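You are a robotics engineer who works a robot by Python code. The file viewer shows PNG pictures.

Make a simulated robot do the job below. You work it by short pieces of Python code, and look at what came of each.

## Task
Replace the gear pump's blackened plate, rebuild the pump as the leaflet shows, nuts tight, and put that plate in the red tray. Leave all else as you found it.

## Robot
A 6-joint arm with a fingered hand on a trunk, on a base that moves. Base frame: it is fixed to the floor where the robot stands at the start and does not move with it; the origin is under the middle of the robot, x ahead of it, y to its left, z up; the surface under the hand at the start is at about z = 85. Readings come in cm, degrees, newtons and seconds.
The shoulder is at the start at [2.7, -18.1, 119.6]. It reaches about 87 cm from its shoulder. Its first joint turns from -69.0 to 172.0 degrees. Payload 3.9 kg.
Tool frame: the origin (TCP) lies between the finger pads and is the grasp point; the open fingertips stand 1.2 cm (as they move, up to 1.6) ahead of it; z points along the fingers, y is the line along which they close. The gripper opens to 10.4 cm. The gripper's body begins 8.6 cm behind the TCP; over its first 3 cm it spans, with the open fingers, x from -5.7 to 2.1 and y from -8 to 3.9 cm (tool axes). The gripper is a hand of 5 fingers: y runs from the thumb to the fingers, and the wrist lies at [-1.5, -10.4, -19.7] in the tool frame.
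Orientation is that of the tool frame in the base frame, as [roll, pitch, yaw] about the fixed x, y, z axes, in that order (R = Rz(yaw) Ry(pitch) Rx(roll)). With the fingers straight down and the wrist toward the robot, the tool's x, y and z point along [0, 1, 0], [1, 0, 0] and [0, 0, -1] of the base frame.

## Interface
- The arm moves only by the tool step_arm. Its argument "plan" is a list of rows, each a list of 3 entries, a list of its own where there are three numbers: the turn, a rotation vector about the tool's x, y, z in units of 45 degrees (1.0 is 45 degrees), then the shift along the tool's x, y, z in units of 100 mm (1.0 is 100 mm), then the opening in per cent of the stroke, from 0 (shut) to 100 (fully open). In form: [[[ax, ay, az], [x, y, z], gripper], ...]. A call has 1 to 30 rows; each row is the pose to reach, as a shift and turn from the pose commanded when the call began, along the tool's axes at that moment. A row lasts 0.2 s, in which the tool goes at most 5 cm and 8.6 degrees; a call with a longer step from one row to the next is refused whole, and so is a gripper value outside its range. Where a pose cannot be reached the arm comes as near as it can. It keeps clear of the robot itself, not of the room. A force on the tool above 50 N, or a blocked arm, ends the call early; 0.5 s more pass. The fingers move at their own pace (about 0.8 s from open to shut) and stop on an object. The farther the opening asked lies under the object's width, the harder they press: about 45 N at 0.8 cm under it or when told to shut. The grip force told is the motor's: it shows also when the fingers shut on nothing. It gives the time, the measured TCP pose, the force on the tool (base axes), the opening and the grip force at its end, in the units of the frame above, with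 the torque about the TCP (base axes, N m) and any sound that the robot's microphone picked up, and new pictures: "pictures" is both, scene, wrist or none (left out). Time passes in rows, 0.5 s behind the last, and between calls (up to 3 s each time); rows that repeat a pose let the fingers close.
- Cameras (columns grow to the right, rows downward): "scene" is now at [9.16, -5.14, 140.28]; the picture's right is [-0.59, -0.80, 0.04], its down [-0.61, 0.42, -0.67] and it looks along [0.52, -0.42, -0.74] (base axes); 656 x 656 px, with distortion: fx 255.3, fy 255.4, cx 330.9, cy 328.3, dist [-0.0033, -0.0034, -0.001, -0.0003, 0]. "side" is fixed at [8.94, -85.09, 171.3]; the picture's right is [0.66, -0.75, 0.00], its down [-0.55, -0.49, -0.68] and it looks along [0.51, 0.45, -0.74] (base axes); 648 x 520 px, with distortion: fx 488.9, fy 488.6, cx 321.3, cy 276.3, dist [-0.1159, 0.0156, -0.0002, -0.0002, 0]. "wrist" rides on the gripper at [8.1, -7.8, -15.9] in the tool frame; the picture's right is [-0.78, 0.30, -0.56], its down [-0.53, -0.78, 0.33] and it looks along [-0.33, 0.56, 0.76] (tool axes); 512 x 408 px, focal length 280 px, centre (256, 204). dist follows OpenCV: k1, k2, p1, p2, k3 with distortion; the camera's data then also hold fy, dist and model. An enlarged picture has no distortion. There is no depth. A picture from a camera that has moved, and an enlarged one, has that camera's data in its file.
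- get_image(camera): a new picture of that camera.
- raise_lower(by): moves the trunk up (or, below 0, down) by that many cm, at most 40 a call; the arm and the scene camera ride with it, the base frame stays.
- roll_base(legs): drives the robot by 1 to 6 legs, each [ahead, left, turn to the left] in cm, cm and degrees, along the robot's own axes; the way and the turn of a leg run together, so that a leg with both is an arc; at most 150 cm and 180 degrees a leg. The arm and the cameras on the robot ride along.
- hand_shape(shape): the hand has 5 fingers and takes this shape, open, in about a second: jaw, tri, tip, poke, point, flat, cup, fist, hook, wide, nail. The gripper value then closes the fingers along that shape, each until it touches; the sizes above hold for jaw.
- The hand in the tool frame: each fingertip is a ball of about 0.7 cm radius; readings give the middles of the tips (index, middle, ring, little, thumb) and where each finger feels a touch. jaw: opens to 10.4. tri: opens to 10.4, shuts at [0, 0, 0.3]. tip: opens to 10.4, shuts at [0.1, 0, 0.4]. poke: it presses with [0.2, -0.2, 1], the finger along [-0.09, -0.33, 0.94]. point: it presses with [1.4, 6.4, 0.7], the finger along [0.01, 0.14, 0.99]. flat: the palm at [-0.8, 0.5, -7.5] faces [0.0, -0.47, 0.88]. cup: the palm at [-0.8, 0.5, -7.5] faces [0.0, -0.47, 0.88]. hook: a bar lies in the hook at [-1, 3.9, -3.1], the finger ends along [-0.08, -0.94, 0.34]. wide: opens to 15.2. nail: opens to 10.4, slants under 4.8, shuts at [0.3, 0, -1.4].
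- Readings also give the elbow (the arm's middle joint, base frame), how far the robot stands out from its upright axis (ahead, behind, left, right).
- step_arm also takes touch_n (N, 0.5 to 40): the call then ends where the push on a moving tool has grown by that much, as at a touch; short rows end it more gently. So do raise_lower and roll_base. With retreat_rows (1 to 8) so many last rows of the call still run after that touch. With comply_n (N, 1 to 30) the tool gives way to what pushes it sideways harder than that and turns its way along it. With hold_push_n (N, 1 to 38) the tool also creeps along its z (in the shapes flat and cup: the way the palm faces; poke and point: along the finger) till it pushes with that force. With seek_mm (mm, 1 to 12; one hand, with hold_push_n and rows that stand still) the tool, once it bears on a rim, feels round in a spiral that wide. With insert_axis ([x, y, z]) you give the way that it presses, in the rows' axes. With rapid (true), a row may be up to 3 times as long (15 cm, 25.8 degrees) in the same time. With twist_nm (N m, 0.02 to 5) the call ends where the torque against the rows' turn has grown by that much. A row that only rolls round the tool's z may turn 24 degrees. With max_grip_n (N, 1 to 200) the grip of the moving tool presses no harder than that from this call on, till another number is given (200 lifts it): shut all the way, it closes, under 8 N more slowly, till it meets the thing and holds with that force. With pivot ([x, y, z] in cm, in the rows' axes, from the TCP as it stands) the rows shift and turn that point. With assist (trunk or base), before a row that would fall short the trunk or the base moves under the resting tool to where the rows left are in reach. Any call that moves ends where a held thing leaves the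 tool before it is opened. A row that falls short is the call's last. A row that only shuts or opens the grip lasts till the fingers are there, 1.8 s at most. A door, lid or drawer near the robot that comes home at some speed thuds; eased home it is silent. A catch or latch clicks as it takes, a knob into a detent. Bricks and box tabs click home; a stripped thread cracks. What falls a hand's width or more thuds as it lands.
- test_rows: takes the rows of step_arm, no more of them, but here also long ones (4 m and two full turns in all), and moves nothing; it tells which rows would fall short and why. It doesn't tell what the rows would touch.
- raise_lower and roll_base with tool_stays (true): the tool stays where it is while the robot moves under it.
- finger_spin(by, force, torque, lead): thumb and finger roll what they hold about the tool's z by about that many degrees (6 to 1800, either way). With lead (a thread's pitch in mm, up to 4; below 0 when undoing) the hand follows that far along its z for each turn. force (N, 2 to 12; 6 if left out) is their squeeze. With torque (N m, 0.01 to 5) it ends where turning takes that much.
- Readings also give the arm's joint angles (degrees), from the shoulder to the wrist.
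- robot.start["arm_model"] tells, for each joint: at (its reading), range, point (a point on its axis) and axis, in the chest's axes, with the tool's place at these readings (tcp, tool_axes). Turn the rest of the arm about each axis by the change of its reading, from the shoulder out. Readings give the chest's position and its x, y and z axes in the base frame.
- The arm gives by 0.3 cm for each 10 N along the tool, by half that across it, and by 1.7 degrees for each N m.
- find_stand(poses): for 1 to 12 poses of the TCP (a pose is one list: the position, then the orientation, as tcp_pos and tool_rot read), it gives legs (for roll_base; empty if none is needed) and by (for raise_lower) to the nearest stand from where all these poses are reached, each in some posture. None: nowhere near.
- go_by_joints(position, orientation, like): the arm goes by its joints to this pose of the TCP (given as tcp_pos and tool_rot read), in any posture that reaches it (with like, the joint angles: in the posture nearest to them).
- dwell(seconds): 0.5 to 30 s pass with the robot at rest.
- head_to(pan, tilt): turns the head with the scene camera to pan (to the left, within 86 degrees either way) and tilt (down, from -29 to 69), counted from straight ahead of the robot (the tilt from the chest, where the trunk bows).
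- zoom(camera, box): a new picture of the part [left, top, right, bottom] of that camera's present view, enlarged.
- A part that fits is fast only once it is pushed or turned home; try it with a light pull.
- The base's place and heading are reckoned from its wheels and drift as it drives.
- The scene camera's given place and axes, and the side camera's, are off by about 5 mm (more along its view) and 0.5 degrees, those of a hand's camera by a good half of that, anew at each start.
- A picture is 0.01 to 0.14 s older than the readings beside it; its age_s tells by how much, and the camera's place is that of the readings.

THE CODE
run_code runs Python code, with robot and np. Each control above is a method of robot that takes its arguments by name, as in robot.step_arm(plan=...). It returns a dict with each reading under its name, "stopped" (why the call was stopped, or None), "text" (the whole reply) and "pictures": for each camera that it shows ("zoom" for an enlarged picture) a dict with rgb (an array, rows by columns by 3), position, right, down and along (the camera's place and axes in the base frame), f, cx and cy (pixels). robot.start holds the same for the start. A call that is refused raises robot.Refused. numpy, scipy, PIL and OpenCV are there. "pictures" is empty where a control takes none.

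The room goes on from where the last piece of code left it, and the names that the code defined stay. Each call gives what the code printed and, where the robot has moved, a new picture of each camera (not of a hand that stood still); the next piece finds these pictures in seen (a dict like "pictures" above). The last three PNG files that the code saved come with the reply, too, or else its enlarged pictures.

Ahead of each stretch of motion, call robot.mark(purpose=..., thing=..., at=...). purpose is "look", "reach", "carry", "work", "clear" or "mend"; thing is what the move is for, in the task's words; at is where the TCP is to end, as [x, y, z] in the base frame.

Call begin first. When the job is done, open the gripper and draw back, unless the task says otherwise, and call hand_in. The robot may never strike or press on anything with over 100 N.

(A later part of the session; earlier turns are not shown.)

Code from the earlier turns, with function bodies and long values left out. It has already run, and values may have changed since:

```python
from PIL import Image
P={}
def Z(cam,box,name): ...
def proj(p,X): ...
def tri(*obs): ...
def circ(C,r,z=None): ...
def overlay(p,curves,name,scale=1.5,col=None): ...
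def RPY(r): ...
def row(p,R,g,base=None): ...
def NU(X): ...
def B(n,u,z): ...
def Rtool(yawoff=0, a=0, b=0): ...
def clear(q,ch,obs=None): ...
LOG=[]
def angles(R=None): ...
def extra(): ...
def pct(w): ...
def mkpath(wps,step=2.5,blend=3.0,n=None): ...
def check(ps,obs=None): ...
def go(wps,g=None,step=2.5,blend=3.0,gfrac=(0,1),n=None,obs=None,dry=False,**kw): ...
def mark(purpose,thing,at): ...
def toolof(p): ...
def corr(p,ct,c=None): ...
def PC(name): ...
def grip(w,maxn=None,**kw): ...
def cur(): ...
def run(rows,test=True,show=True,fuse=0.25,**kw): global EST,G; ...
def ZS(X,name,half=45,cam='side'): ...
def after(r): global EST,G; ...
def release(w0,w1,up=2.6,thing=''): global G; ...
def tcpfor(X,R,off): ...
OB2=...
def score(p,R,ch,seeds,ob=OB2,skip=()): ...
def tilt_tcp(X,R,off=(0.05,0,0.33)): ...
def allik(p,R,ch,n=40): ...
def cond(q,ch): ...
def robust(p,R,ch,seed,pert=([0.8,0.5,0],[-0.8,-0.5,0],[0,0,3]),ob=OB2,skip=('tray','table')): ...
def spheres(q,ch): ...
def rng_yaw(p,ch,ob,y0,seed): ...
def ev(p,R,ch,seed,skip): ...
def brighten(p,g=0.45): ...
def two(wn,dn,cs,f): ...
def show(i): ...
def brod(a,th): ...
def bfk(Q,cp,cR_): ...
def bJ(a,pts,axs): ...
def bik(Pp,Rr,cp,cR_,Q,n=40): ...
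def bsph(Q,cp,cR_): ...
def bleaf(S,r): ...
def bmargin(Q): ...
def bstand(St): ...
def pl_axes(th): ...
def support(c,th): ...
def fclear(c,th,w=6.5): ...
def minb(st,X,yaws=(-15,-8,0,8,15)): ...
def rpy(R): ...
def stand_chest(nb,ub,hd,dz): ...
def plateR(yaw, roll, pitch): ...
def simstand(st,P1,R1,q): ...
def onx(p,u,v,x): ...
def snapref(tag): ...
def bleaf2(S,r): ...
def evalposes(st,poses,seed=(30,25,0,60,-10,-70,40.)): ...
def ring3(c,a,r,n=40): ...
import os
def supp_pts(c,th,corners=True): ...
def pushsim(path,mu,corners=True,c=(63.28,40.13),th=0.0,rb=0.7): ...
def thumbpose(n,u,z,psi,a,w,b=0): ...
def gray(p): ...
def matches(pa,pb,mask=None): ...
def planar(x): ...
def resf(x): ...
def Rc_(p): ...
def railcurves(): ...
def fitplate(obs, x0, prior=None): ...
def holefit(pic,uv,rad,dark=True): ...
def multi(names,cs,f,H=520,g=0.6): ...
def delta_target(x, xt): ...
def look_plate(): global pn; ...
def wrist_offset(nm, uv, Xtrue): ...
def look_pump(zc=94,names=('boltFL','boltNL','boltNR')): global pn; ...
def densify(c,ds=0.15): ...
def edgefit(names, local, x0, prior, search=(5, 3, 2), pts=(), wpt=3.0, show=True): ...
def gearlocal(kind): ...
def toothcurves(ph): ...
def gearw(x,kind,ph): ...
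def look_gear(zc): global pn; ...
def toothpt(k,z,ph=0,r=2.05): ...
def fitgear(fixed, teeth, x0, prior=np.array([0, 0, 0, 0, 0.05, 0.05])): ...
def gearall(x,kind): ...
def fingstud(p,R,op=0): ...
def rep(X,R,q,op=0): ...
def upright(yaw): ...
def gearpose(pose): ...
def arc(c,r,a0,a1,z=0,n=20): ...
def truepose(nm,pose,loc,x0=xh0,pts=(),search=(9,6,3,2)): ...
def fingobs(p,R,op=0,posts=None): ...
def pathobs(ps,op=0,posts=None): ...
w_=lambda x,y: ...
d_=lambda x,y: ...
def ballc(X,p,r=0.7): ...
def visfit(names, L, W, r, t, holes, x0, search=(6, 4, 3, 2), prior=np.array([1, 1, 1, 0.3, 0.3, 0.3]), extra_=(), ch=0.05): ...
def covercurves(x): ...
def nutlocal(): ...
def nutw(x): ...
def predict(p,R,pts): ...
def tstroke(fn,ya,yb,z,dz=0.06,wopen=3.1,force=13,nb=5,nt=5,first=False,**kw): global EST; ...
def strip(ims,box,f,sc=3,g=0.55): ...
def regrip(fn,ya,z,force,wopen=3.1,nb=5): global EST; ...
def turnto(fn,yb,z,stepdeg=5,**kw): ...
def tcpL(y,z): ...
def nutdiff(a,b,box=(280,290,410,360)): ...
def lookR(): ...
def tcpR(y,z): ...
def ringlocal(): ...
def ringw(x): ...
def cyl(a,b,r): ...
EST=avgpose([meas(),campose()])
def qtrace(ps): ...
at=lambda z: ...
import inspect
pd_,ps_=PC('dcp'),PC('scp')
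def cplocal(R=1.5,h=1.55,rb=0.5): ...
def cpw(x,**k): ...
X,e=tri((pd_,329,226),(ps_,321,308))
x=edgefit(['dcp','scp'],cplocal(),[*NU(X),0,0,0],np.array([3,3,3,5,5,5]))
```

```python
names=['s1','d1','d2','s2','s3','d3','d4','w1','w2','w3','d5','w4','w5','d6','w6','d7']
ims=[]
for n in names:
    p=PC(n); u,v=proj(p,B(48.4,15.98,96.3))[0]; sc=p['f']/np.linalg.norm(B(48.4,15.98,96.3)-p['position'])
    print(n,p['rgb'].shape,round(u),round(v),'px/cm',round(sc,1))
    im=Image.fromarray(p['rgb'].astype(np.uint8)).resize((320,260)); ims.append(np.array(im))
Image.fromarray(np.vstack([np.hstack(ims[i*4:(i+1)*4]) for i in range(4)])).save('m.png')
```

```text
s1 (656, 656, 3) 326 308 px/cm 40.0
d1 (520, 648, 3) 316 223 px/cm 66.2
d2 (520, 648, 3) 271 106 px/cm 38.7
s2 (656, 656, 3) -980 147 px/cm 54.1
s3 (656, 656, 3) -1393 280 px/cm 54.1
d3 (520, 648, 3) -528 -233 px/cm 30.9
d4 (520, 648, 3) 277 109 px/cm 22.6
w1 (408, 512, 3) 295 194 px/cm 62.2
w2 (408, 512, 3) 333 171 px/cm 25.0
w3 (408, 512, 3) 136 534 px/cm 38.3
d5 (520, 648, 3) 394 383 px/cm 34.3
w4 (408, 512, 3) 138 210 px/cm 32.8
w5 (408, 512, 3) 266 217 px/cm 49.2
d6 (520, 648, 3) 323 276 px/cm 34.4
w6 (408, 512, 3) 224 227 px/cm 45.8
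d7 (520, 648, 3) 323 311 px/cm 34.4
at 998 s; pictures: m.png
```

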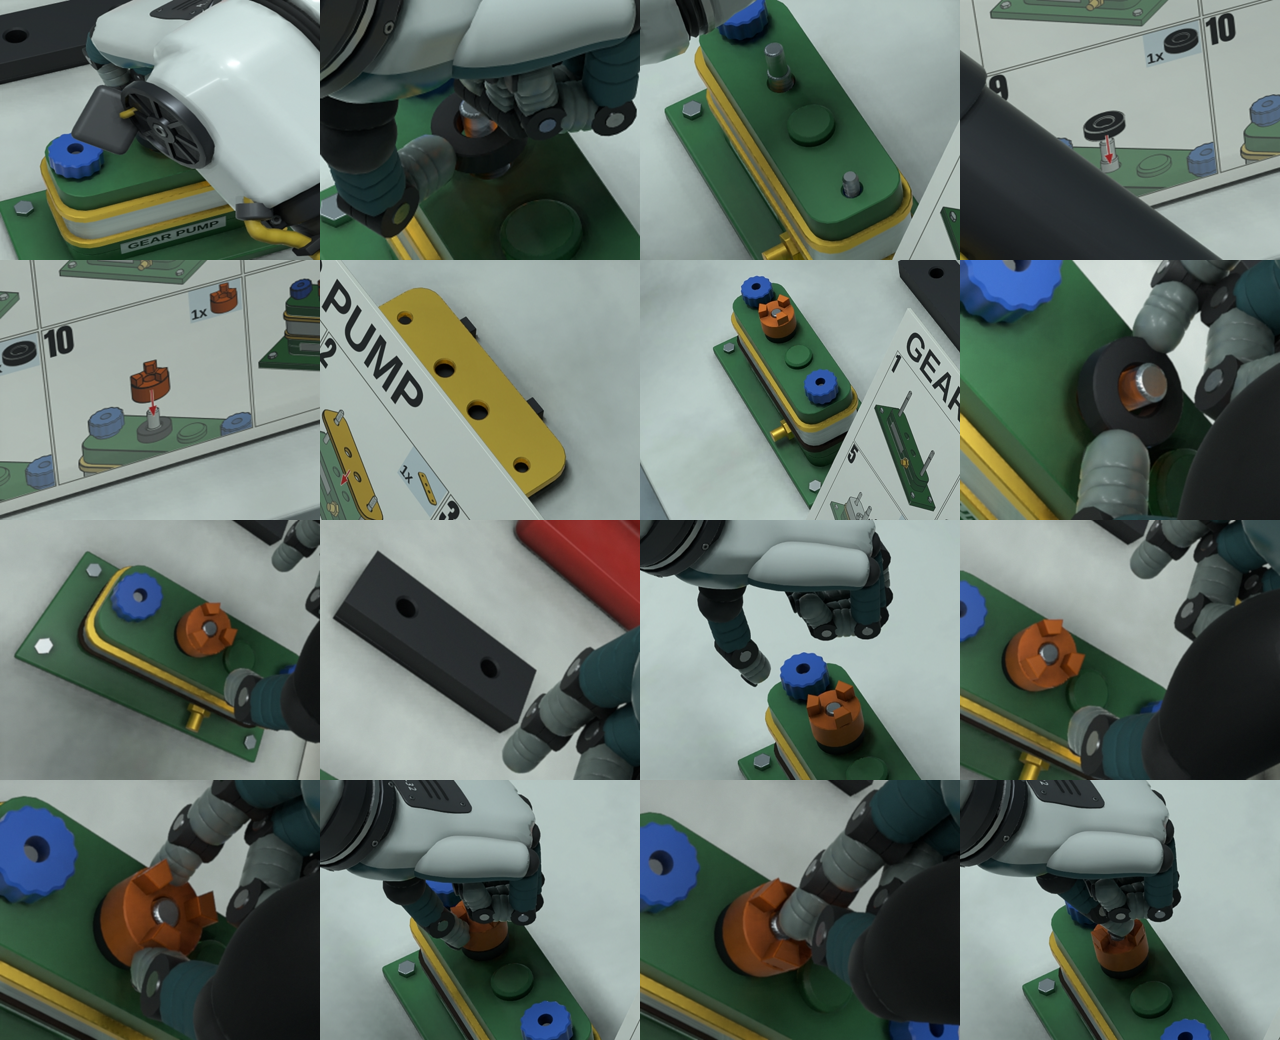

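```python
x=edgefit(['d4','d5'],cplocal(h=1.5),[48.4,15.98,96.6,0,0,0],np.array([30,30,3,5,5,5]),search=(4,3,2))
x2=edgefit(['w2','w4','w5','d4','d5'],cplocal(h=1.5),[48.4,15.98,96.6,0,0,0],np.array([3,3,3,5,5,5]),search=(4,3,2))
def crop(n,X,half,cs,H=480):
    p=brighten(PC(n),0.7); sc=4
    overlay(p,cs,'t.png',sc); im=Image.open('t.png'); u,v=proj(p,X)[0]; r=half*p['f']/np.linalg.norm(X-p['position'])
    out=np.array(im.crop((int((u-r)*sc),int((v-r)*sc),int((u+r)*sc),int((v+r)*sc))).resize((H,H))); os.remove('t.png'); return out
X=B(48.4,15.98,96.2)
Image.fromarray(np.vstack([np.hstack([crop(n,X,2.8,cs) for n in ('d4','d5','w4','w5')]) for cs in (cpw(x,h=1.5),[])])).save('m.png')
```

```text
edgefit [48.25 16.45 97.03  0.01  0.    0.09] inliers 164 of 221
edgefit [48.38 15.98 96.47  6.96  0.02  0.07] inliers 342 of 464
at 998 s; pictures: m.png
```

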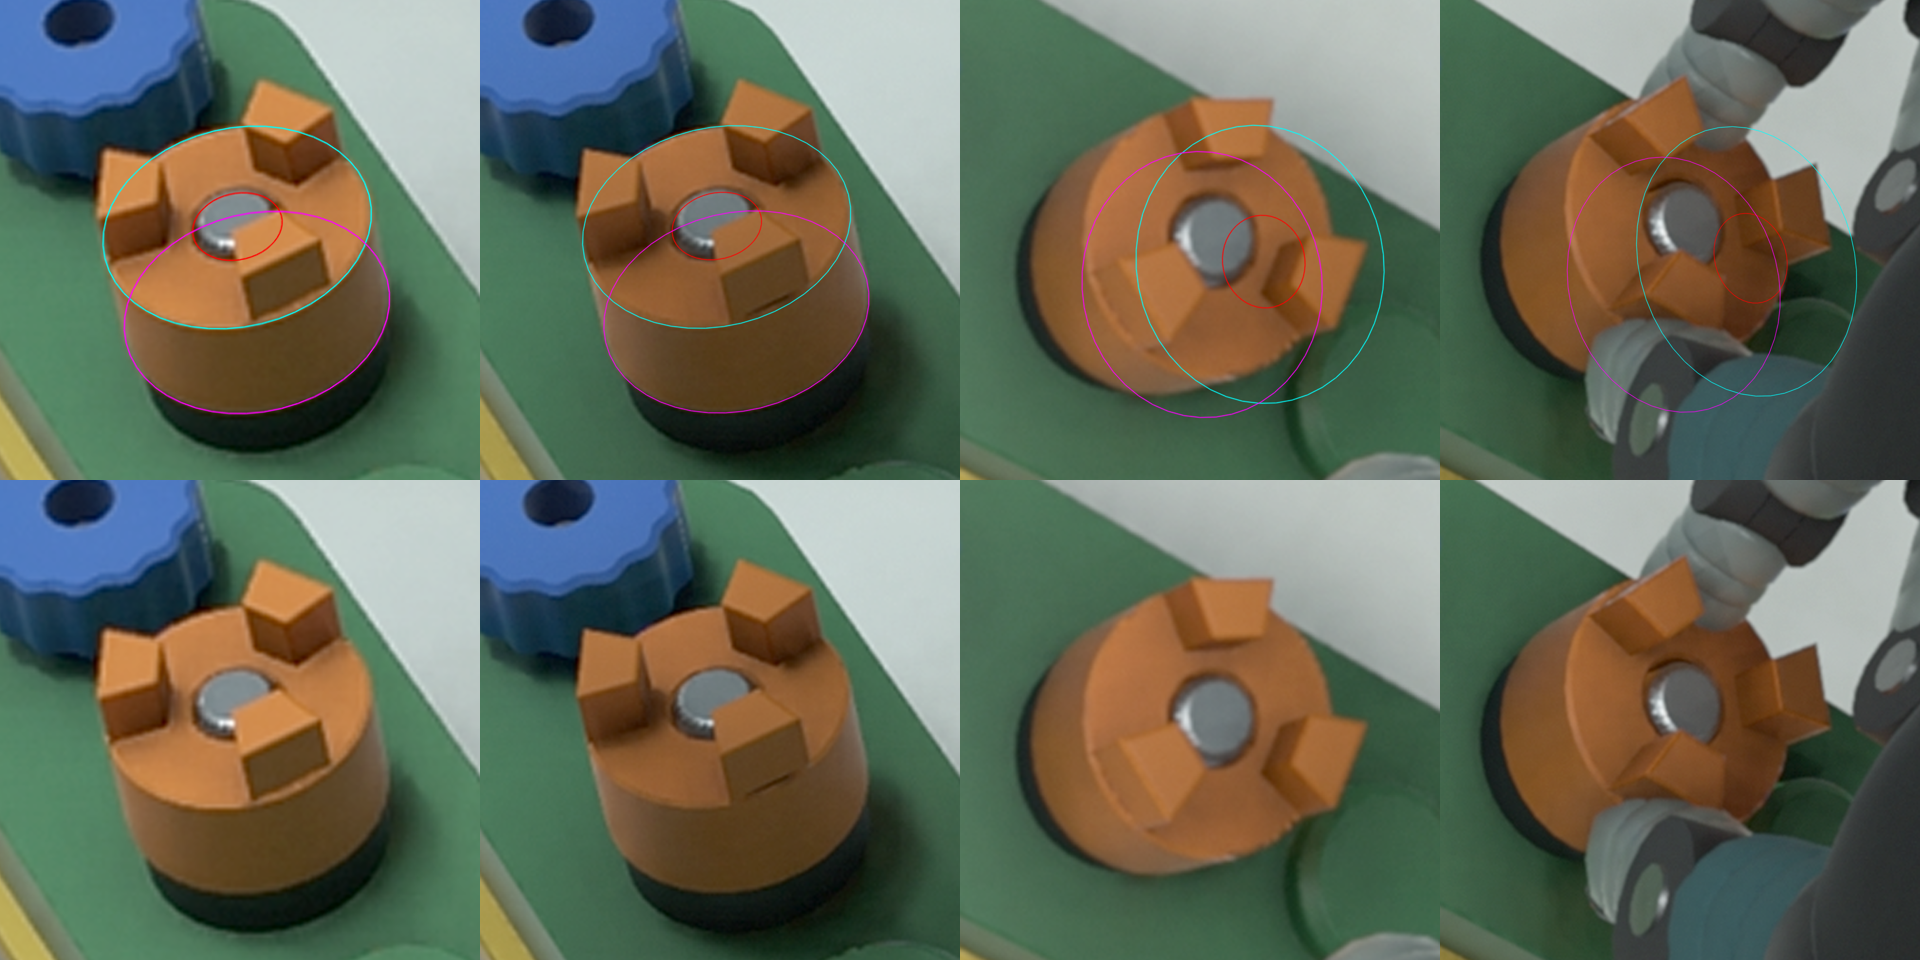

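```python
print(type(LOG),len(LOG)); print(type(LOG[-1]), (list(LOG[-1].keys()) if isinstance(LOG[-1],dict) else LOG[-1]))
last=None
for r in LOG:
    try:
        if r.get('shape')=='tip' and (r['t']<80 or r['t']>860):
            s=(round(r['grip_width'],1),round(r['grip_force']))
            if s!=last: print(r['t'],NU(r['tcp_pos']),angles(RPY(r['tool_rot'])),'w',r['grip_width'],'gf',r['grip_force'],'F',NU(r['ft_force']),r['fingertips'][0],r['fingertips'][4],r['touch'][0],r['touch'][4])
            last=s
    except Exception as e: print(e); break
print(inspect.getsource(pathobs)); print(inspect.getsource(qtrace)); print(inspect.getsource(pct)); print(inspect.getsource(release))
```

```text
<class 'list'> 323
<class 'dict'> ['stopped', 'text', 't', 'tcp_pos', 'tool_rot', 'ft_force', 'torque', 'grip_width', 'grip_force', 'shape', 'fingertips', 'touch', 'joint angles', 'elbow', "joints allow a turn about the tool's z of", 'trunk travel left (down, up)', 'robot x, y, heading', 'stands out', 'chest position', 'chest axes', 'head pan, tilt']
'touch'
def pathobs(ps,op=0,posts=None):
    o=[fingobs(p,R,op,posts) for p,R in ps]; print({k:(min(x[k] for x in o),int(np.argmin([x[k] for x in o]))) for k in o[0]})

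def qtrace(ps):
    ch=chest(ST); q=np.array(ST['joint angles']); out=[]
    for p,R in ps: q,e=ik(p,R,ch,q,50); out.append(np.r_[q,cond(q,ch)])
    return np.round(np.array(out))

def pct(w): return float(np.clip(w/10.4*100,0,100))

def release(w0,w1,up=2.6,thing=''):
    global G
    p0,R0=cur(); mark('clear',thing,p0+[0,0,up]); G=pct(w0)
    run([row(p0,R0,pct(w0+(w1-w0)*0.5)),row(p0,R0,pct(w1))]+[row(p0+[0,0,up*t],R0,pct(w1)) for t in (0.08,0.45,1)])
at 998 s; pictures: none, as the robot has not moved
```

```python
last=None
for r in LOG:
    if r.get('shape')=='tip' and (r['t']<80 or r['t']>860):
        s=(round(r['grip_width'],1),round(r['grip_force']))
        if s!=last: print(r['t'],NU(r['tcp_pos']),angles(RPY(r['tool_rot'])),'w',r['grip_width'],'gf',r['grip_force'],'F',NU(r['ft_force']),r['fingertips'][0],r['fingertips'][4],r.get('touch',[None]*5)[0],r.get('touch',[None]*5)[4])
        last=s
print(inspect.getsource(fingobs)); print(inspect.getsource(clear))
```

```text
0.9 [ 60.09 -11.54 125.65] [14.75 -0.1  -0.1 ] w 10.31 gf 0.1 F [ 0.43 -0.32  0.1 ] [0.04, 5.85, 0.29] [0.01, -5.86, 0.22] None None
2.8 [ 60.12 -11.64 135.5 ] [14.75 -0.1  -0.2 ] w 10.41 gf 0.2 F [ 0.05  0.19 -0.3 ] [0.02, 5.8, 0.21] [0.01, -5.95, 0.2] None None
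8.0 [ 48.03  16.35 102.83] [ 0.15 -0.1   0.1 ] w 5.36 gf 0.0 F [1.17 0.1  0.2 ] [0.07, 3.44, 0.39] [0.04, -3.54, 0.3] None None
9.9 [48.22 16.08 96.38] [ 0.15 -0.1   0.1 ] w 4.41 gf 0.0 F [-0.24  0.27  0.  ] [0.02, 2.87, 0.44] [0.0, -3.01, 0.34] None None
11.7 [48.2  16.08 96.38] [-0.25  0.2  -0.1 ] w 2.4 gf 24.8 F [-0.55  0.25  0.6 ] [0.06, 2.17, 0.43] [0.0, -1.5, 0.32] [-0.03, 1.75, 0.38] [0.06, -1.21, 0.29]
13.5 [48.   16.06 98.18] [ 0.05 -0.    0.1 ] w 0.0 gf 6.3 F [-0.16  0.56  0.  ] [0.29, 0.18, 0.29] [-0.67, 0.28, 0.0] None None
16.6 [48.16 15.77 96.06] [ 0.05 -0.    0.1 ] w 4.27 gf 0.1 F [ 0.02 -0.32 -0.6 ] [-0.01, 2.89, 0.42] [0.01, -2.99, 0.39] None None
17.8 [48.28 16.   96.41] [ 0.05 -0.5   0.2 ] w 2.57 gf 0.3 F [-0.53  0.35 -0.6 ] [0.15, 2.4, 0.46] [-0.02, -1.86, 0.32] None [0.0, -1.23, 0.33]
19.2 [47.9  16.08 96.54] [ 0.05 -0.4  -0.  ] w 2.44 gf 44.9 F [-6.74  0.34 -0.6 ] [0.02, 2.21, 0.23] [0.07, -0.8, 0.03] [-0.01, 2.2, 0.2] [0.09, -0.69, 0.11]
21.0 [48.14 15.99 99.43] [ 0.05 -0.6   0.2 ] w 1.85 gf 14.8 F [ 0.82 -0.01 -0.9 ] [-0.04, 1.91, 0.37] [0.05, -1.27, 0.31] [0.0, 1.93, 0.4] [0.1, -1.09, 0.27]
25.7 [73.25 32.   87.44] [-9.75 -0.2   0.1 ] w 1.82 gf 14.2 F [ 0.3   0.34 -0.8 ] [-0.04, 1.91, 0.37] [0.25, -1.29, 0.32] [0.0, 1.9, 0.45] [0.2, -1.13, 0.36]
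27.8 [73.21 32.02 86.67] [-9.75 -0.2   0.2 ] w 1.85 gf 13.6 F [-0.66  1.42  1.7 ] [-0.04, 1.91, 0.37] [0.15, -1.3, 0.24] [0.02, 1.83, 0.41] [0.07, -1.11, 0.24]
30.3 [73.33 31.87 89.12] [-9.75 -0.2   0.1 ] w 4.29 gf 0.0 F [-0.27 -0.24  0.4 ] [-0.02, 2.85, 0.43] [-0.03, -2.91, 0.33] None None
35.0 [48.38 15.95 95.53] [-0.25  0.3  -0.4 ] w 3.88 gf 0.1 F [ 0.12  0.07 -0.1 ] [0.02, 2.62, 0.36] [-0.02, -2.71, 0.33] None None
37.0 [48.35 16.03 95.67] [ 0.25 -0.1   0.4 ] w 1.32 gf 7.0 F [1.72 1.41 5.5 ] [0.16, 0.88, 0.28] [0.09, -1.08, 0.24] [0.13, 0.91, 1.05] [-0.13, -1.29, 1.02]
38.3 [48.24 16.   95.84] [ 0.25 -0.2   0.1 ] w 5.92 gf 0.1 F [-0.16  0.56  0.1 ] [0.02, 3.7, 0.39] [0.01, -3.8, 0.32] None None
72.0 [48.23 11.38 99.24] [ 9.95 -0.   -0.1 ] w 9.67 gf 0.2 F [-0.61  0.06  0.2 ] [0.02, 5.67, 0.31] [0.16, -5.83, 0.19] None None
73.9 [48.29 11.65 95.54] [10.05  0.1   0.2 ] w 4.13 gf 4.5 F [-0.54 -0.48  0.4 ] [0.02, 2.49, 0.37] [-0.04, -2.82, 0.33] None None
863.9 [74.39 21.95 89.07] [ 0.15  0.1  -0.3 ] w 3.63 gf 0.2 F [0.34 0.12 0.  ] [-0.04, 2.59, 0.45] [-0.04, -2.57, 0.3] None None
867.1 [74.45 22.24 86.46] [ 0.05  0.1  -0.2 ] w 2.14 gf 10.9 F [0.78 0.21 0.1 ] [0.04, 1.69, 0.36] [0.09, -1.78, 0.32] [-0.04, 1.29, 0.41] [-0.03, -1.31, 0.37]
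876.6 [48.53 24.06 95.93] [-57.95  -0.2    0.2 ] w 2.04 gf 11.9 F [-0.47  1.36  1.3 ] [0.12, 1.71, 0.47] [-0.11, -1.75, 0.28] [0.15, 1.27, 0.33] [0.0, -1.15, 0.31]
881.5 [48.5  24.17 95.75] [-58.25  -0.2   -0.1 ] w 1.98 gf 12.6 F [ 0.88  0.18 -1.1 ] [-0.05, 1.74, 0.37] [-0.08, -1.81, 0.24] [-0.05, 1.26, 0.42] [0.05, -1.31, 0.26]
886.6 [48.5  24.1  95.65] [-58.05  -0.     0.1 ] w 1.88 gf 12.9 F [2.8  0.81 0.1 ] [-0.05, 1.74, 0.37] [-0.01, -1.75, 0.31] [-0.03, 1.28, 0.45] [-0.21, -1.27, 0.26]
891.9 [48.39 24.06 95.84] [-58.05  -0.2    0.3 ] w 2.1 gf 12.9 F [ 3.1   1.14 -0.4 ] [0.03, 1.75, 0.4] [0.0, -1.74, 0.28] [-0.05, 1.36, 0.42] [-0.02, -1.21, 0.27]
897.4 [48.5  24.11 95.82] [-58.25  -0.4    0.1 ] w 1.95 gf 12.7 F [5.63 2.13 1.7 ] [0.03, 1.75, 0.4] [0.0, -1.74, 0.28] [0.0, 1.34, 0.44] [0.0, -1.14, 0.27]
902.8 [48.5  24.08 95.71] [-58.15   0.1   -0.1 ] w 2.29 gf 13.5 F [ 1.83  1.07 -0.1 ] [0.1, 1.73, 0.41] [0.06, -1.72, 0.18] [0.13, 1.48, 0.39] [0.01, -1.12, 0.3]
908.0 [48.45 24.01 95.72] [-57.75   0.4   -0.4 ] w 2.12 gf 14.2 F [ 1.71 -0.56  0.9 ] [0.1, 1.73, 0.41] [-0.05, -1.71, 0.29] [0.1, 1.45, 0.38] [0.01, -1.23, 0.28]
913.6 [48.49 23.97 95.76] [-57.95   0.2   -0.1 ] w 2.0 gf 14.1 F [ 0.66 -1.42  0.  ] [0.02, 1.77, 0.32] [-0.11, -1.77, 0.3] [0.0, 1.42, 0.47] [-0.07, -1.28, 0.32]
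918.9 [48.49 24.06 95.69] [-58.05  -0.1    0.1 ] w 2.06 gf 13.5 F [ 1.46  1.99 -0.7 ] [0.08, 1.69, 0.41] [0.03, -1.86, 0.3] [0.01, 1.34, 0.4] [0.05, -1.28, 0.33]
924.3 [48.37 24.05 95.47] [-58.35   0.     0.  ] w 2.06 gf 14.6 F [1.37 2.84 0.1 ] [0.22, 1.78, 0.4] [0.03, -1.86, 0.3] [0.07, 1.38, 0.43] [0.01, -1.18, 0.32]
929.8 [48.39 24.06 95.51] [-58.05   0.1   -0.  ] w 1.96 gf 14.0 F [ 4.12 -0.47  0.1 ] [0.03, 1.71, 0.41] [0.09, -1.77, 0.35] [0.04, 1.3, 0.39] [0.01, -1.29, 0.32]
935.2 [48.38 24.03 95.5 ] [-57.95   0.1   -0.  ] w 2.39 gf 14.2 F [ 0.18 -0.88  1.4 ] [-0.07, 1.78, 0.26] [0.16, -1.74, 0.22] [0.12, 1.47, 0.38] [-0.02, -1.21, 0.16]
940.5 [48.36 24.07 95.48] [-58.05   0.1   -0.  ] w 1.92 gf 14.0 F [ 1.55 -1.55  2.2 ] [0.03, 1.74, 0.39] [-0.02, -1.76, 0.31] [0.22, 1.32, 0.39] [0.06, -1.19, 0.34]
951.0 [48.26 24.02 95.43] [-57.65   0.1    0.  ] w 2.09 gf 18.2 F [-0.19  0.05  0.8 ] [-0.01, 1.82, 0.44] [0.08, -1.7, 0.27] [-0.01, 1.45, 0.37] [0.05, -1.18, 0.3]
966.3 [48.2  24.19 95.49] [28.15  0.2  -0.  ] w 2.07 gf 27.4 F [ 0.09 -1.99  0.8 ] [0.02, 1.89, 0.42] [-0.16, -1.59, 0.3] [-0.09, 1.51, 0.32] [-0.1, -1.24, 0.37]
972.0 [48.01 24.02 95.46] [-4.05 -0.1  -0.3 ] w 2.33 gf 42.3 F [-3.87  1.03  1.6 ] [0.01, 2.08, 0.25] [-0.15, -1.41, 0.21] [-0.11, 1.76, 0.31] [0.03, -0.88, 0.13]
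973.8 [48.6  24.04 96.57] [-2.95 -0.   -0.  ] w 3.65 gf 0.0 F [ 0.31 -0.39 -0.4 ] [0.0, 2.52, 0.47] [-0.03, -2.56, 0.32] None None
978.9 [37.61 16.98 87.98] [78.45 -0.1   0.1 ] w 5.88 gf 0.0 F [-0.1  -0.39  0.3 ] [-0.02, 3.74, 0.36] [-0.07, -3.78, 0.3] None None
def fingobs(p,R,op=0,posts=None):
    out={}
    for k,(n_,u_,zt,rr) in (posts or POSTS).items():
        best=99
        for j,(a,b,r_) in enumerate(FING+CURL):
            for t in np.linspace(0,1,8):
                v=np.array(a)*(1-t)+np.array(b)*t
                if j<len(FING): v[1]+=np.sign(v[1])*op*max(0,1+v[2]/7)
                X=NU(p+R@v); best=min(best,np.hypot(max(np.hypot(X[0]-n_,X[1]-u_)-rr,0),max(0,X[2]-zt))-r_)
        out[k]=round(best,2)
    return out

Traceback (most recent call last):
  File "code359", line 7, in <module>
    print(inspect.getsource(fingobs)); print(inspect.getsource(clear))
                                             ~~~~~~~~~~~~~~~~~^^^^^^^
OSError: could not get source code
at 998 s; pictures: none, as the robot has not moved
```

```python
p,R=cur(); Rc=Rtool(5)
hov=B(73.66,31.96,90.3)
mark('clear','black ring',p+[0,0,4.2])
G=pct(2.3)
rows=[row(p,R,pct(3.1)),row(p,R,pct(3.8))]+[row(p+[0,0,dz],R,pct(3.8)) for dz in (0.3,1.2,2.6,4.2)]
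ps=[(p+[0,0,4.2],R)]
save=EST; EST=(p+[0,0,4.2],R); ps=mkpath([(B(51,17,100),R),(B(64,21,97),Rtool(10)),(hov,Rc)],2.5,3.0); check(ps,OB2); EST=save
run(rows)
mark('reach','orange coupling',hov)
go([(B(51,17,100),R),(B(64,21,97),Rtool(10)),(hov,Rc)],g=pct(4.4),obs=OB2)
after(robot.hand_shape(shape='tip')); G=100
ZS(B(48.4,16,95.0),'dr',half=28,cam='side')
w=robot.get_image(camera='wrist')['pictures']['wrist']; print(proj(corr(w,'wrist'),B(73.68,31.96,86.2)))
ZS(B(73.68,31.96,86.2),'wc',half=55,cam='wrist')
```

```text
check: margin 17.3 max dq 7.5 {'leaf': (3.2, 'wrist'), 'stud': (8.2, 'palm'), 'gear': (7.8, 'palm'), 'table': (9.1, 'palm'), 'tray': (6.5, 'palm'), 'col': (4.7, 'upper')} q end [ 53.  25.   0.  35.  22. -54. -12.]
t 1000.3 stop: None | F(NUz) [-0.68  0.18 -0.7 ] T [0.02 0.   0.  ] w 3.77 gf 0.1 q [6.4, 18.0, 0.0, 127.6, 17.1, -94.4, 8.1]
   meas avg [48.66 16.2  97.32] [18.22  0.21  0.12] EST [48.63 16.24 97.45] [18.15  0.14  0.1 ]
check: margin 17.3 max dq 6.5 {'leaf': (3.2, 'wrist'), 'stud': (8.2, 'palm'), 'gear': (7.8, 'palm'), 'table': (9.1, 'palm'), 'tray': (6.5, 'palm'), 'col': (4.7, 'upper')} q end [ 53.  25.   0.  35.  22. -54. -12.]
t 1005.6 stop: None | F(NUz) [-0.55  0.25 -0.2 ] T [-0.    0.02  0.01] w 4.33 gf 0.1 q [49.4, 25.3, 0.0, 41.5, 22.9, -56.1, -10.6]
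   meas avg [73.65 32.03 90.44] [ 4.94 -0.17  0.38] EST [73.66 31.98 90.33] [ 4.99 -0.04  0.1 ]
t 1006.5 stop: None | F(NUz) [-0.19  0.05 -0.1 ] T [-0.04 -0.04  0.03] w 9.37 gf 0.1 q [49.4, 25.3, 0.0, 41.5, 22.9, -56.1, -10.6]
   EST [73.66 32.04 90.44] [ 4.95 -0.17  0.39]
shape: tip | fingertips: [[-0.04, 5.82, 0.22], [-0.88, -0.38, -4.72], [-2.36, -0.72, -5.61], [-3.62, -0.84, -6.1], [0.16, -5.98, 0.22]]
[[224.47 266.01]]
at 1008 s; pictures: scene, wrist, side, dr.png, wc.png
```

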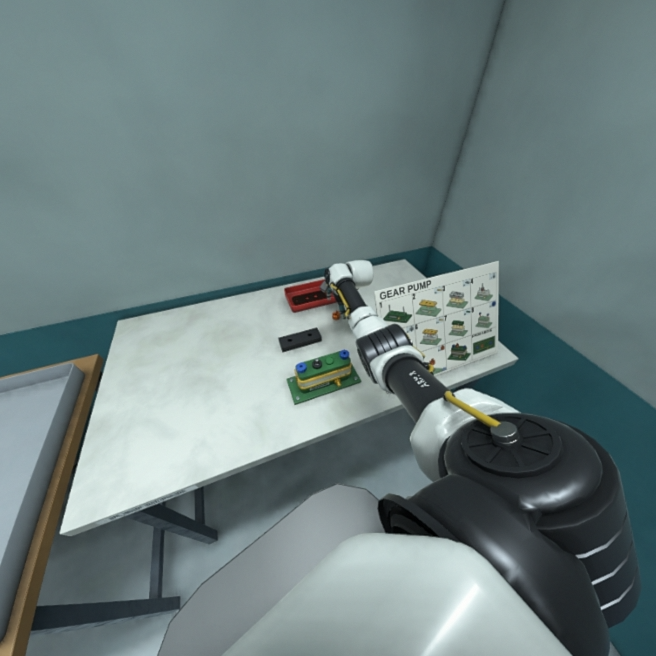

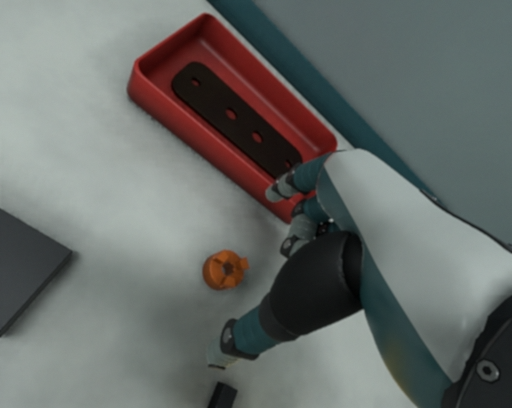

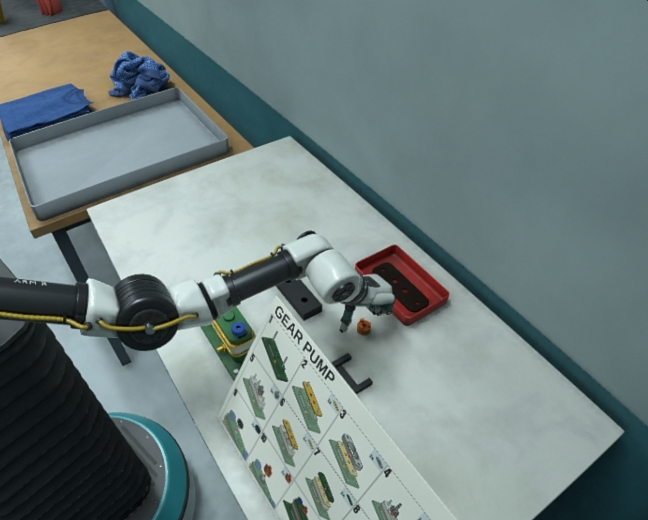

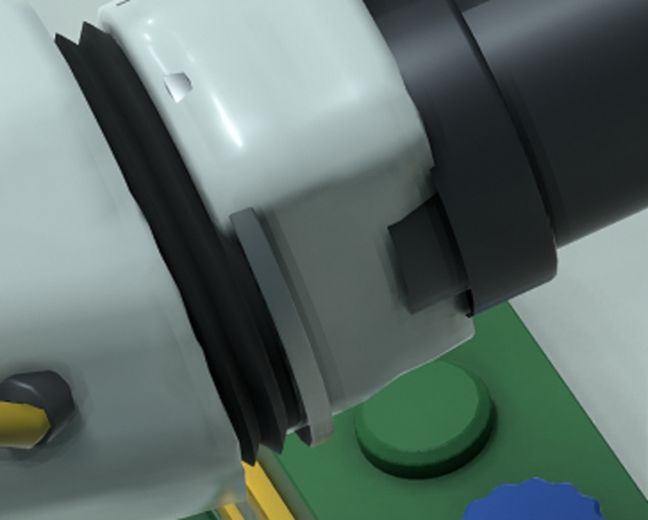

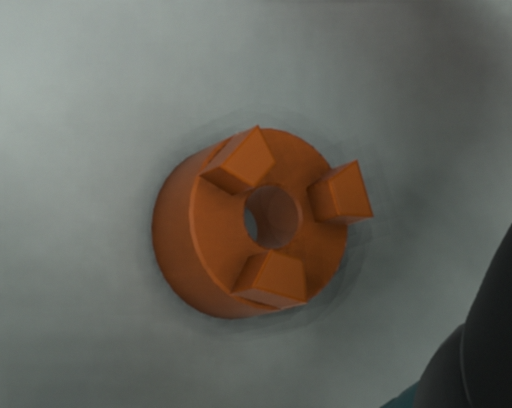

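```python
ZS(B(48.4,16,95.0),'sr',half=16,cam='scene')
xr=edgefit(['sr'],ringlocal(),[48.4,15.98,94.83,0,0,0],np.array([30,30,3,5,0.3,0.3]))
x=edgefit(['wc'],cplocal(h=1.5),[73.68,31.96,86.56,0,0,0],np.array([0.5,0.5,3,5,5,5]),search=(12,6,3))
print('wrist cam tool pose',NU(toolof(P['wc'])[0]),angles(toolof(P['wc'])[1]),'EST',NU(EST[0]),angles(EST[1]))
tp,tR=toolof(P['wc']); rel=tR.T@(B(*x[:3])-tp); print('coupling top in tool',rel)
ZS(B(73.68,31.96,88),'dc',half=40,cam='side')
multi(['wc','sr'],cpw(x,h=1.5)+ringw(xr),'m.png',600)
```

```text
edgefit [48.4  15.97 94.89  0.01  2.96  0.43] inliers 98 of 114
edgefit [73.49 32.16 86.57  0.01  0.05  0.06] inliers 107 of 120
wrist cam tool pose [73.58 32.02 90.42] [ 4.95 -0.14  0.38] EST [73.66 32.04 90.44] [ 4.95 -0.17  0.39]
coupling top in tool [-0.14 -0.13  3.85]
at 1011 s; pictures: dc.png, m.png
```

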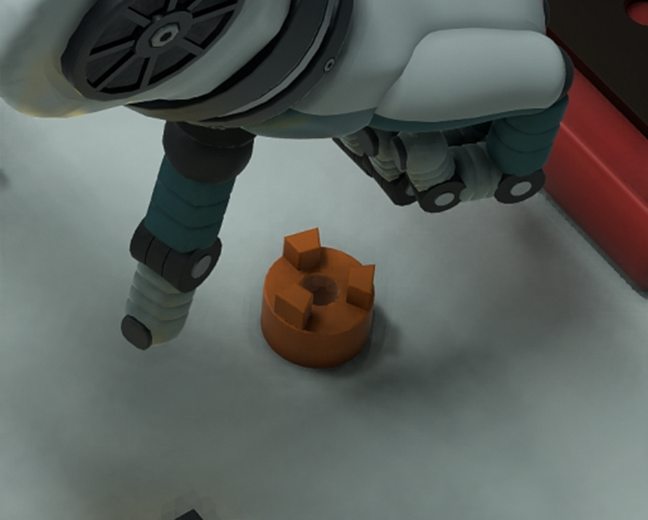

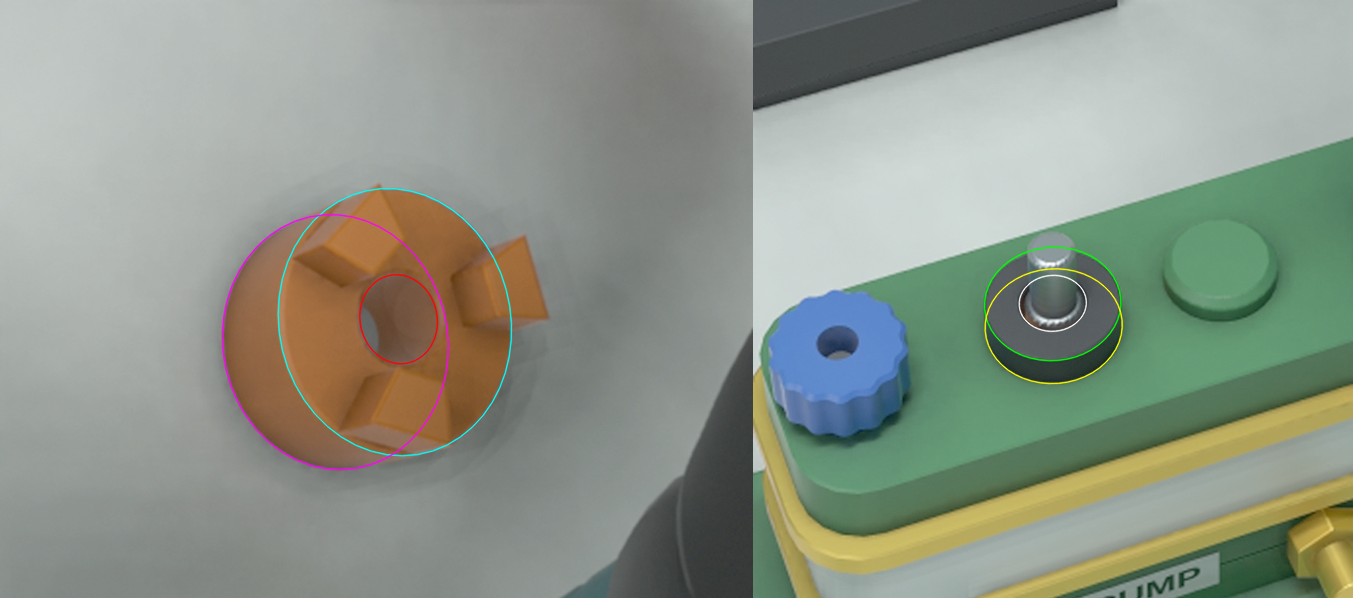

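```python
p,R=cur()
tgt=p+R@np.array([rel[0]-0.02,rel[1]+0.03,rel[2]+0.18]); Rc=Rtool(5)
mark('reach','orange coupling',tgt); print(NU(tgt))
d=tgt-p; lat=np.array([d[0],d[1],0]); 
fr=[0.08,0.25,0.48,0.7,0.86,0.96,1.0]; ws=[8.4,6.6,5.2,4.4,4.0,3.9,3.9]
rows=[row(p+lat*min(1,f*2.2)+[0,0,d[2]*f],Rc,pct(w)) for f,w in zip(fr,ws)]
r=run(rows,touch_n=3); extra()
Z('wrist',[190,170,330,282],'wc')
ZS(B(73.68,31.96,86.5),'dc',half=26,cam='side')
x=edgefit(['wc'],cplocal(h=1.5),[73.49,32.16,86.57,0,0,0],np.array([0.5,0.5,3,5,5,5]),search=(12,6,3))
tp,tR=toolof(P['wc']); rel=tR.T@(B(*x[:3])-tp); print('coupling top in tool',rel)
multi(['wc','dc'],cpw(x,h=1.5),'m.png',600)
```

```text
[73.6  32.19 86.41]
t 1013.2 stop: None | F(NUz) [-0.12  0.34  0.3 ] T [0.03 0.03 0.  ] w 3.89 gf 0.1 q [57.3, 23.8, 0.0, 20.6, 23.7, -44.3, -17.9]
   meas avg [73.6  32.07 86.28] [ 4.98 -0.07 -0.35] EST [73.6  32.16 86.38] [ 5.   -0.02 -0.09]
shape: tip | fingertips: [[-0.08, 2.63, 0.41], [-0.88, -0.38, -4.72], [-2.36, -0.72, -5.61], [-3.62, -0.84, -6.1], [0.0, -2.75, 0.3]] | joints allow a turn about the tool's z of: [40.0, 0.0]
edgefit [73.54 32.06 86.56  0.01 -0.05 -2.6 ] inliers 85 of 112
coupling top in tool [-0.   -0.07 -0.27]
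at 1013 s; pictures: scene, wrist, side, m.png
```

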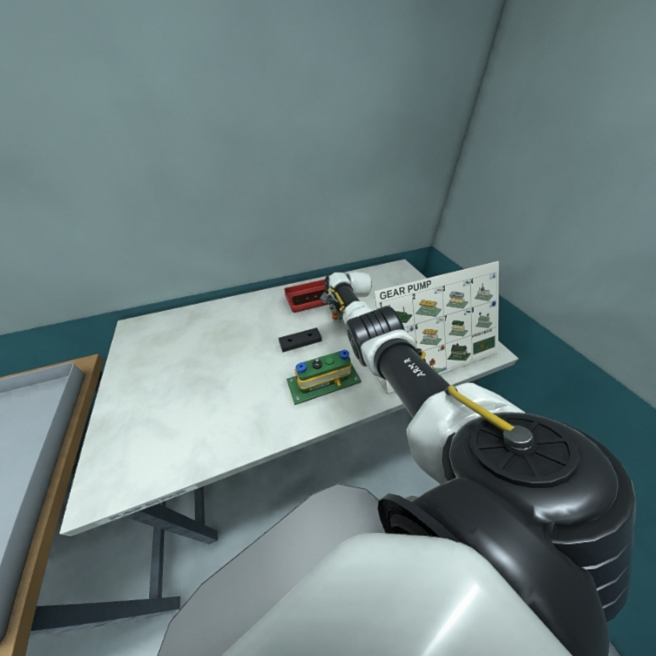

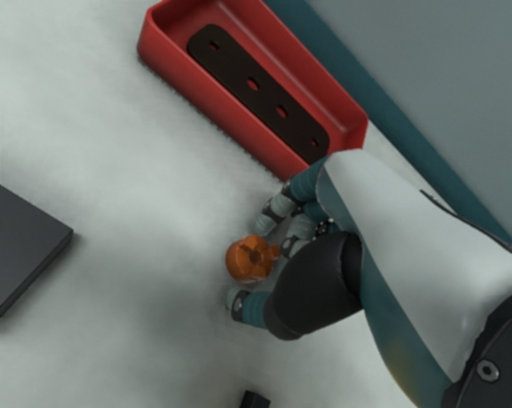

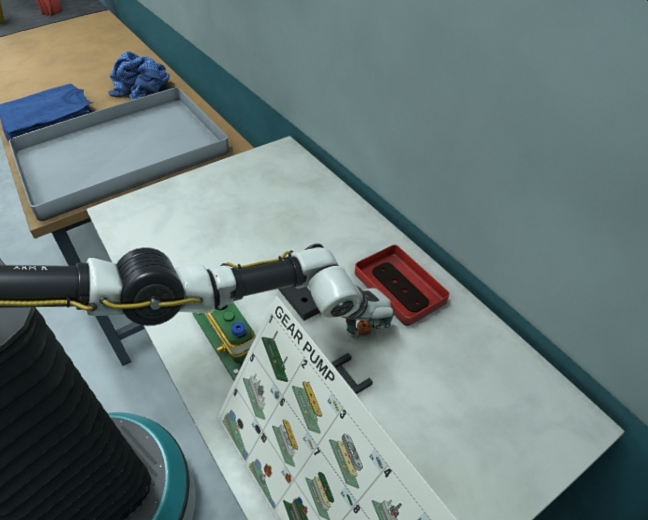

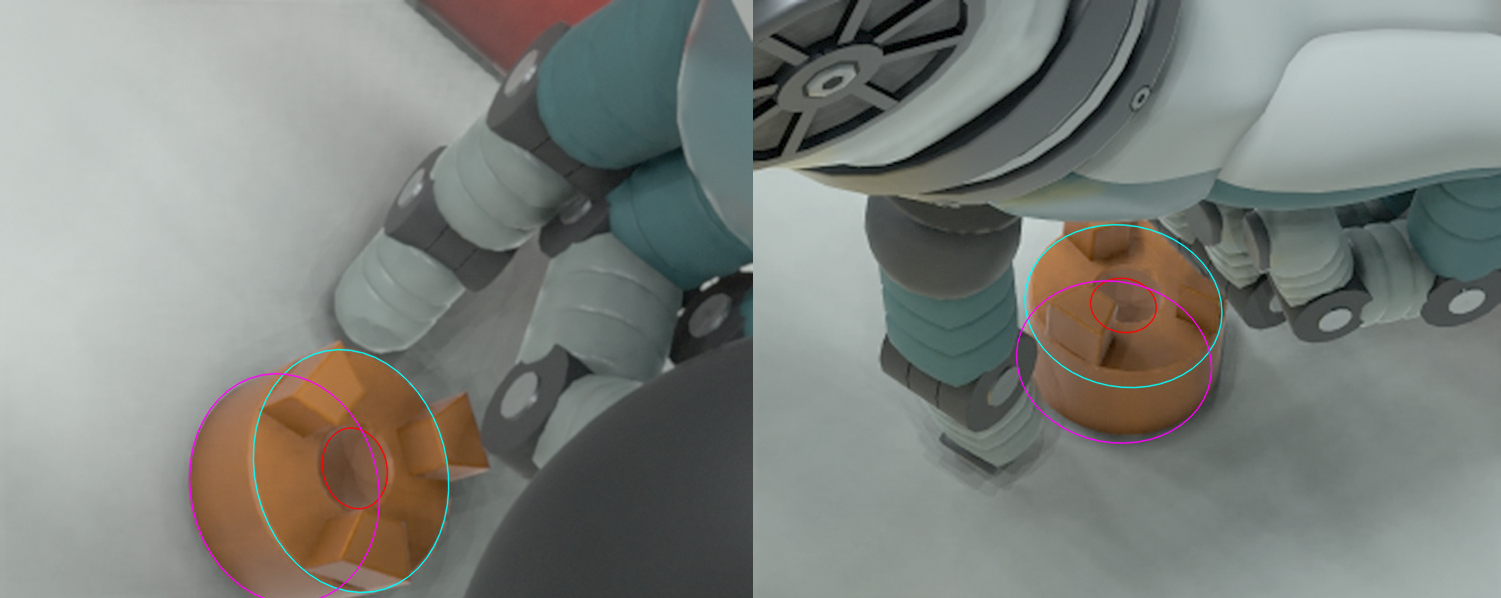

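```python
r=grip(0,12); extra()
Z('wrist',[185,195,325,307],'wc')
ZS(B(73.68,31.96,86.5),'dc',half=26,cam='side')
x=edgefit(['wc'],cplocal(h=1.5),[73.54,32.06,86.57,0,0,0],np.array([0.5,0.5,3,5,0.5,0.5]),search=(10,6,3))
tp,tR=toolof(P['wc']); rel=tR.T@(B(*x[:3])-tp); print('coupling top in tool',rel)
multi(['wc','dc'],cpw(x,h=1.5),'m.png',600)
```

```text
t 1014.5 stop: None | F(NUz) [-0.76  1.03  0.9 ] T [0.02 0.03 0.03] w 2.48 gf 11.9 q [58.5, 23.7, 0.0, 18.3, 23.8, -43.2, -18.8]
   meas avg [73.64 32.08 86.26] [ 5.04  0.04 -0.32] EST [73.6  32.16 86.38] [ 5.   -0.02 -0.09]
mean force: [0.43, -0.14, 0.94] | shape: tip | fingertips: [[0.03, 1.86, 0.38], [-0.8, -0.42, -5.16], [-2.48, -0.65, -5.99], [-3.62, -0.72, -6.59], [-0.04, -2.02, 0.32]] | touch: [[0.12, 1.47, 0.49], -, -, -, [0.01, -1.53, 0.3]] | joints allow a turn about the tool's z of: [40.0, 0.0]
edgefit [73.63 32.04 86.58  0.01 -0.13  0.47] inliers 92 of 110
coupling top in tool [ 0.03 -0.02 -0.32]
at 1015 s; pictures: scene, wrist, side, m.png
```

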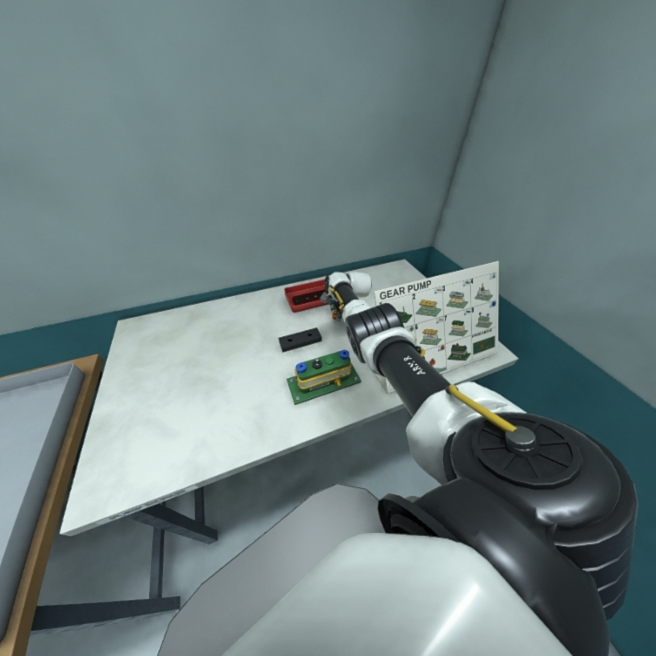

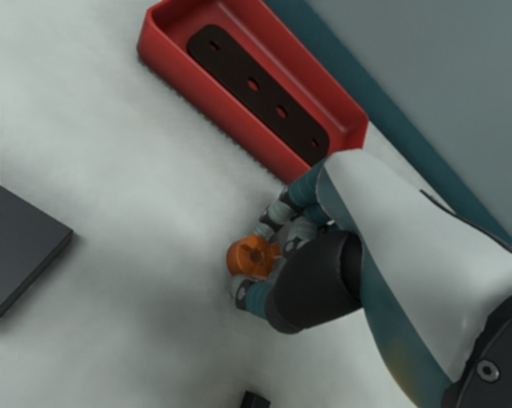

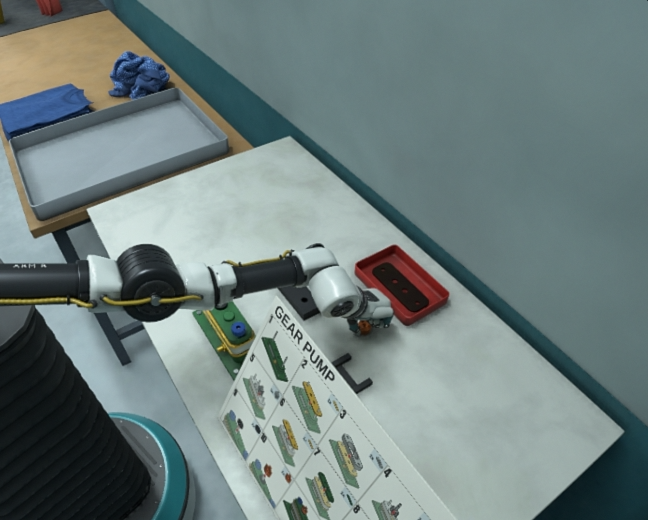

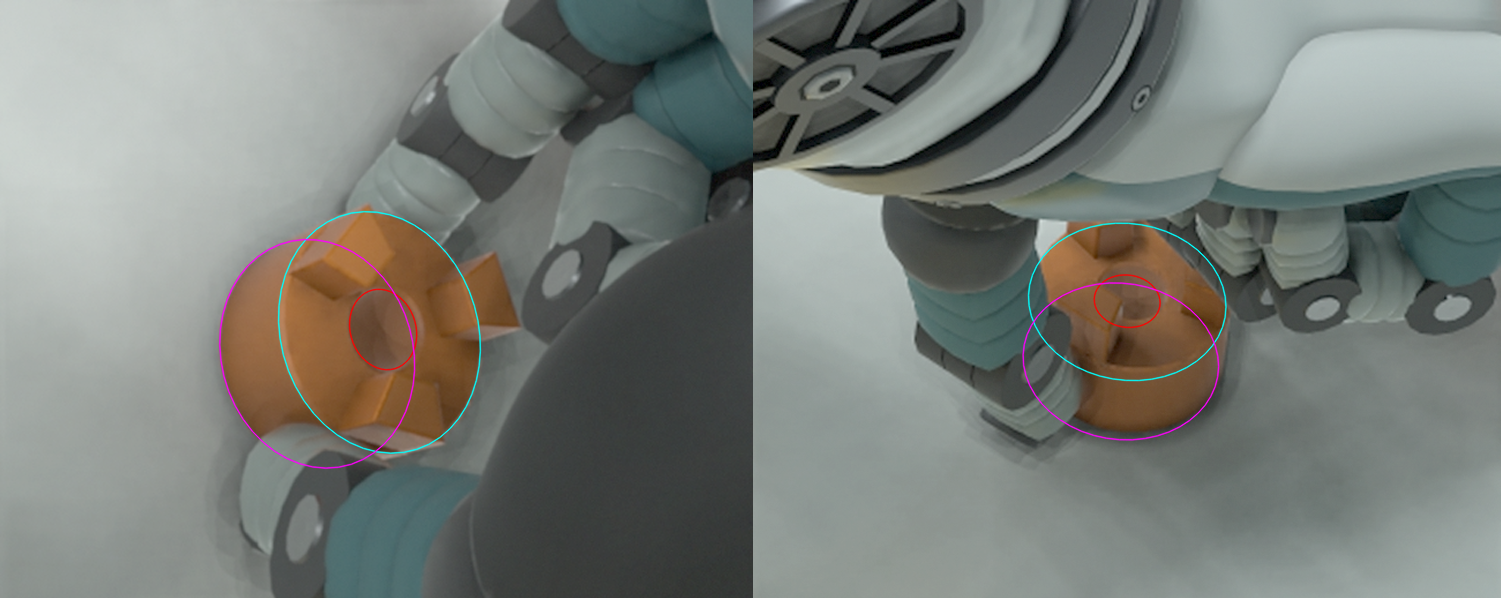

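```python
p,R=cur(); Rp=Rtool(10)
hov=B(48.42,15.98,98.7)
mark('carry','orange coupling',hov)
wps=[(p+[0,0,4.5],R),(B(64,21,98),Rtool(9)),(B(51,16.4,101.5),Rp),(hov+[0,0,1.6],Rp),(hov,Rp)]
ps=mkpath(wps,2.0,2.5); check(ps,OB2)
print(len(ps), [tuple(np.round(NU(q[0]),1)) for q in ps[-9:]])
r=go(wps,g=0,step=2.0,blend=2.5,obs=OB2); extra()
Z('wrist',[185,195,325,307],'wc'); Z('wrist',[40,130,340,370],'wb')
ZS(B(48.4,16,97),'dc',half=28,cam='side')
```

```text
check: margin -0.5 max dq 147.8 {'leaf': (4.0, 'fore'), 'stud': (13.1, 'fore'), 'gear': (8.3, 'cam'), 'table': (5.3, 'palm'), 'tray': (3.1, 'palm'), 'col': (15.1, 'upper'), 'ik': (86.92689933962895, '')} q end [ 110.   13.    0.    2.  160. -116. -172.]
30 [(np.float64(53.3), np.float64(17.2), np.float64(100.9)), (np.float64(51.9), np.float64(16.7), np.float64(101.2)), (np.float64(50.7), np.float64(16.4), np.float64(101.2)), (np.float64(49.6), np.float64(16.2), np.float64(100.9)), (np.float64(48.8), np.float64(16.0), np.float64(100.4)), (np.float64(48.4), np.float64(16.0), np.float64(99.8)), (np.float64(48.4), np.float64(16.0), np.float64(99.2)), (np.float64(48.4), np.float64(16.0), np.float64(98.8)), (np.float64(48.4), np.float64(16.0), np.float64(98.7))]
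check: margin -0.5 max dq 147.8 {'leaf': (4.0, 'fore'), 'stud': (13.1, 'fore'), 'gear': (8.3, 'cam'), 'table': (5.3, 'palm'), 'tray': (3.1, 'palm'), 'col': (15.1, 'upper'), 'ik': (86.92689933962895, '')} q end [ 110.   13.    0.    2.  160. -116. -172.]
t 1021.5 stop: None | F(NUz) [ 0.51 -0.03 -0.1 ] T [-0.02 -0.    0.  ] w 2.48 gf 11.0 q [8.9, 12.2, 0.0, 128.4, 8.0, -99.6, 11.3]
   meas avg [48.34 15.94 98.65] [ 9.9  -0.34 -0.25] EST [48.4  15.97 98.69] [ 9.98 -0.08 -0.06]
shape: tip | fingertips: [[0.13, 1.84, 0.37], [-0.88, -0.2, -5.95], [-2.52, -0.52, -6.46], [-3.6, -0.61, -7.0], [0.09, -2.0, 0.29]] | touch: [[0.12, 1.47, 0.31], -, -, -, [0.12, -1.49, 0.28]] | joints allow a turn about the tool's z of: [40.0, -90.0]
at 1022 s; pictures: scene, wrist, side, wc.png, wb.png, dc.png
```

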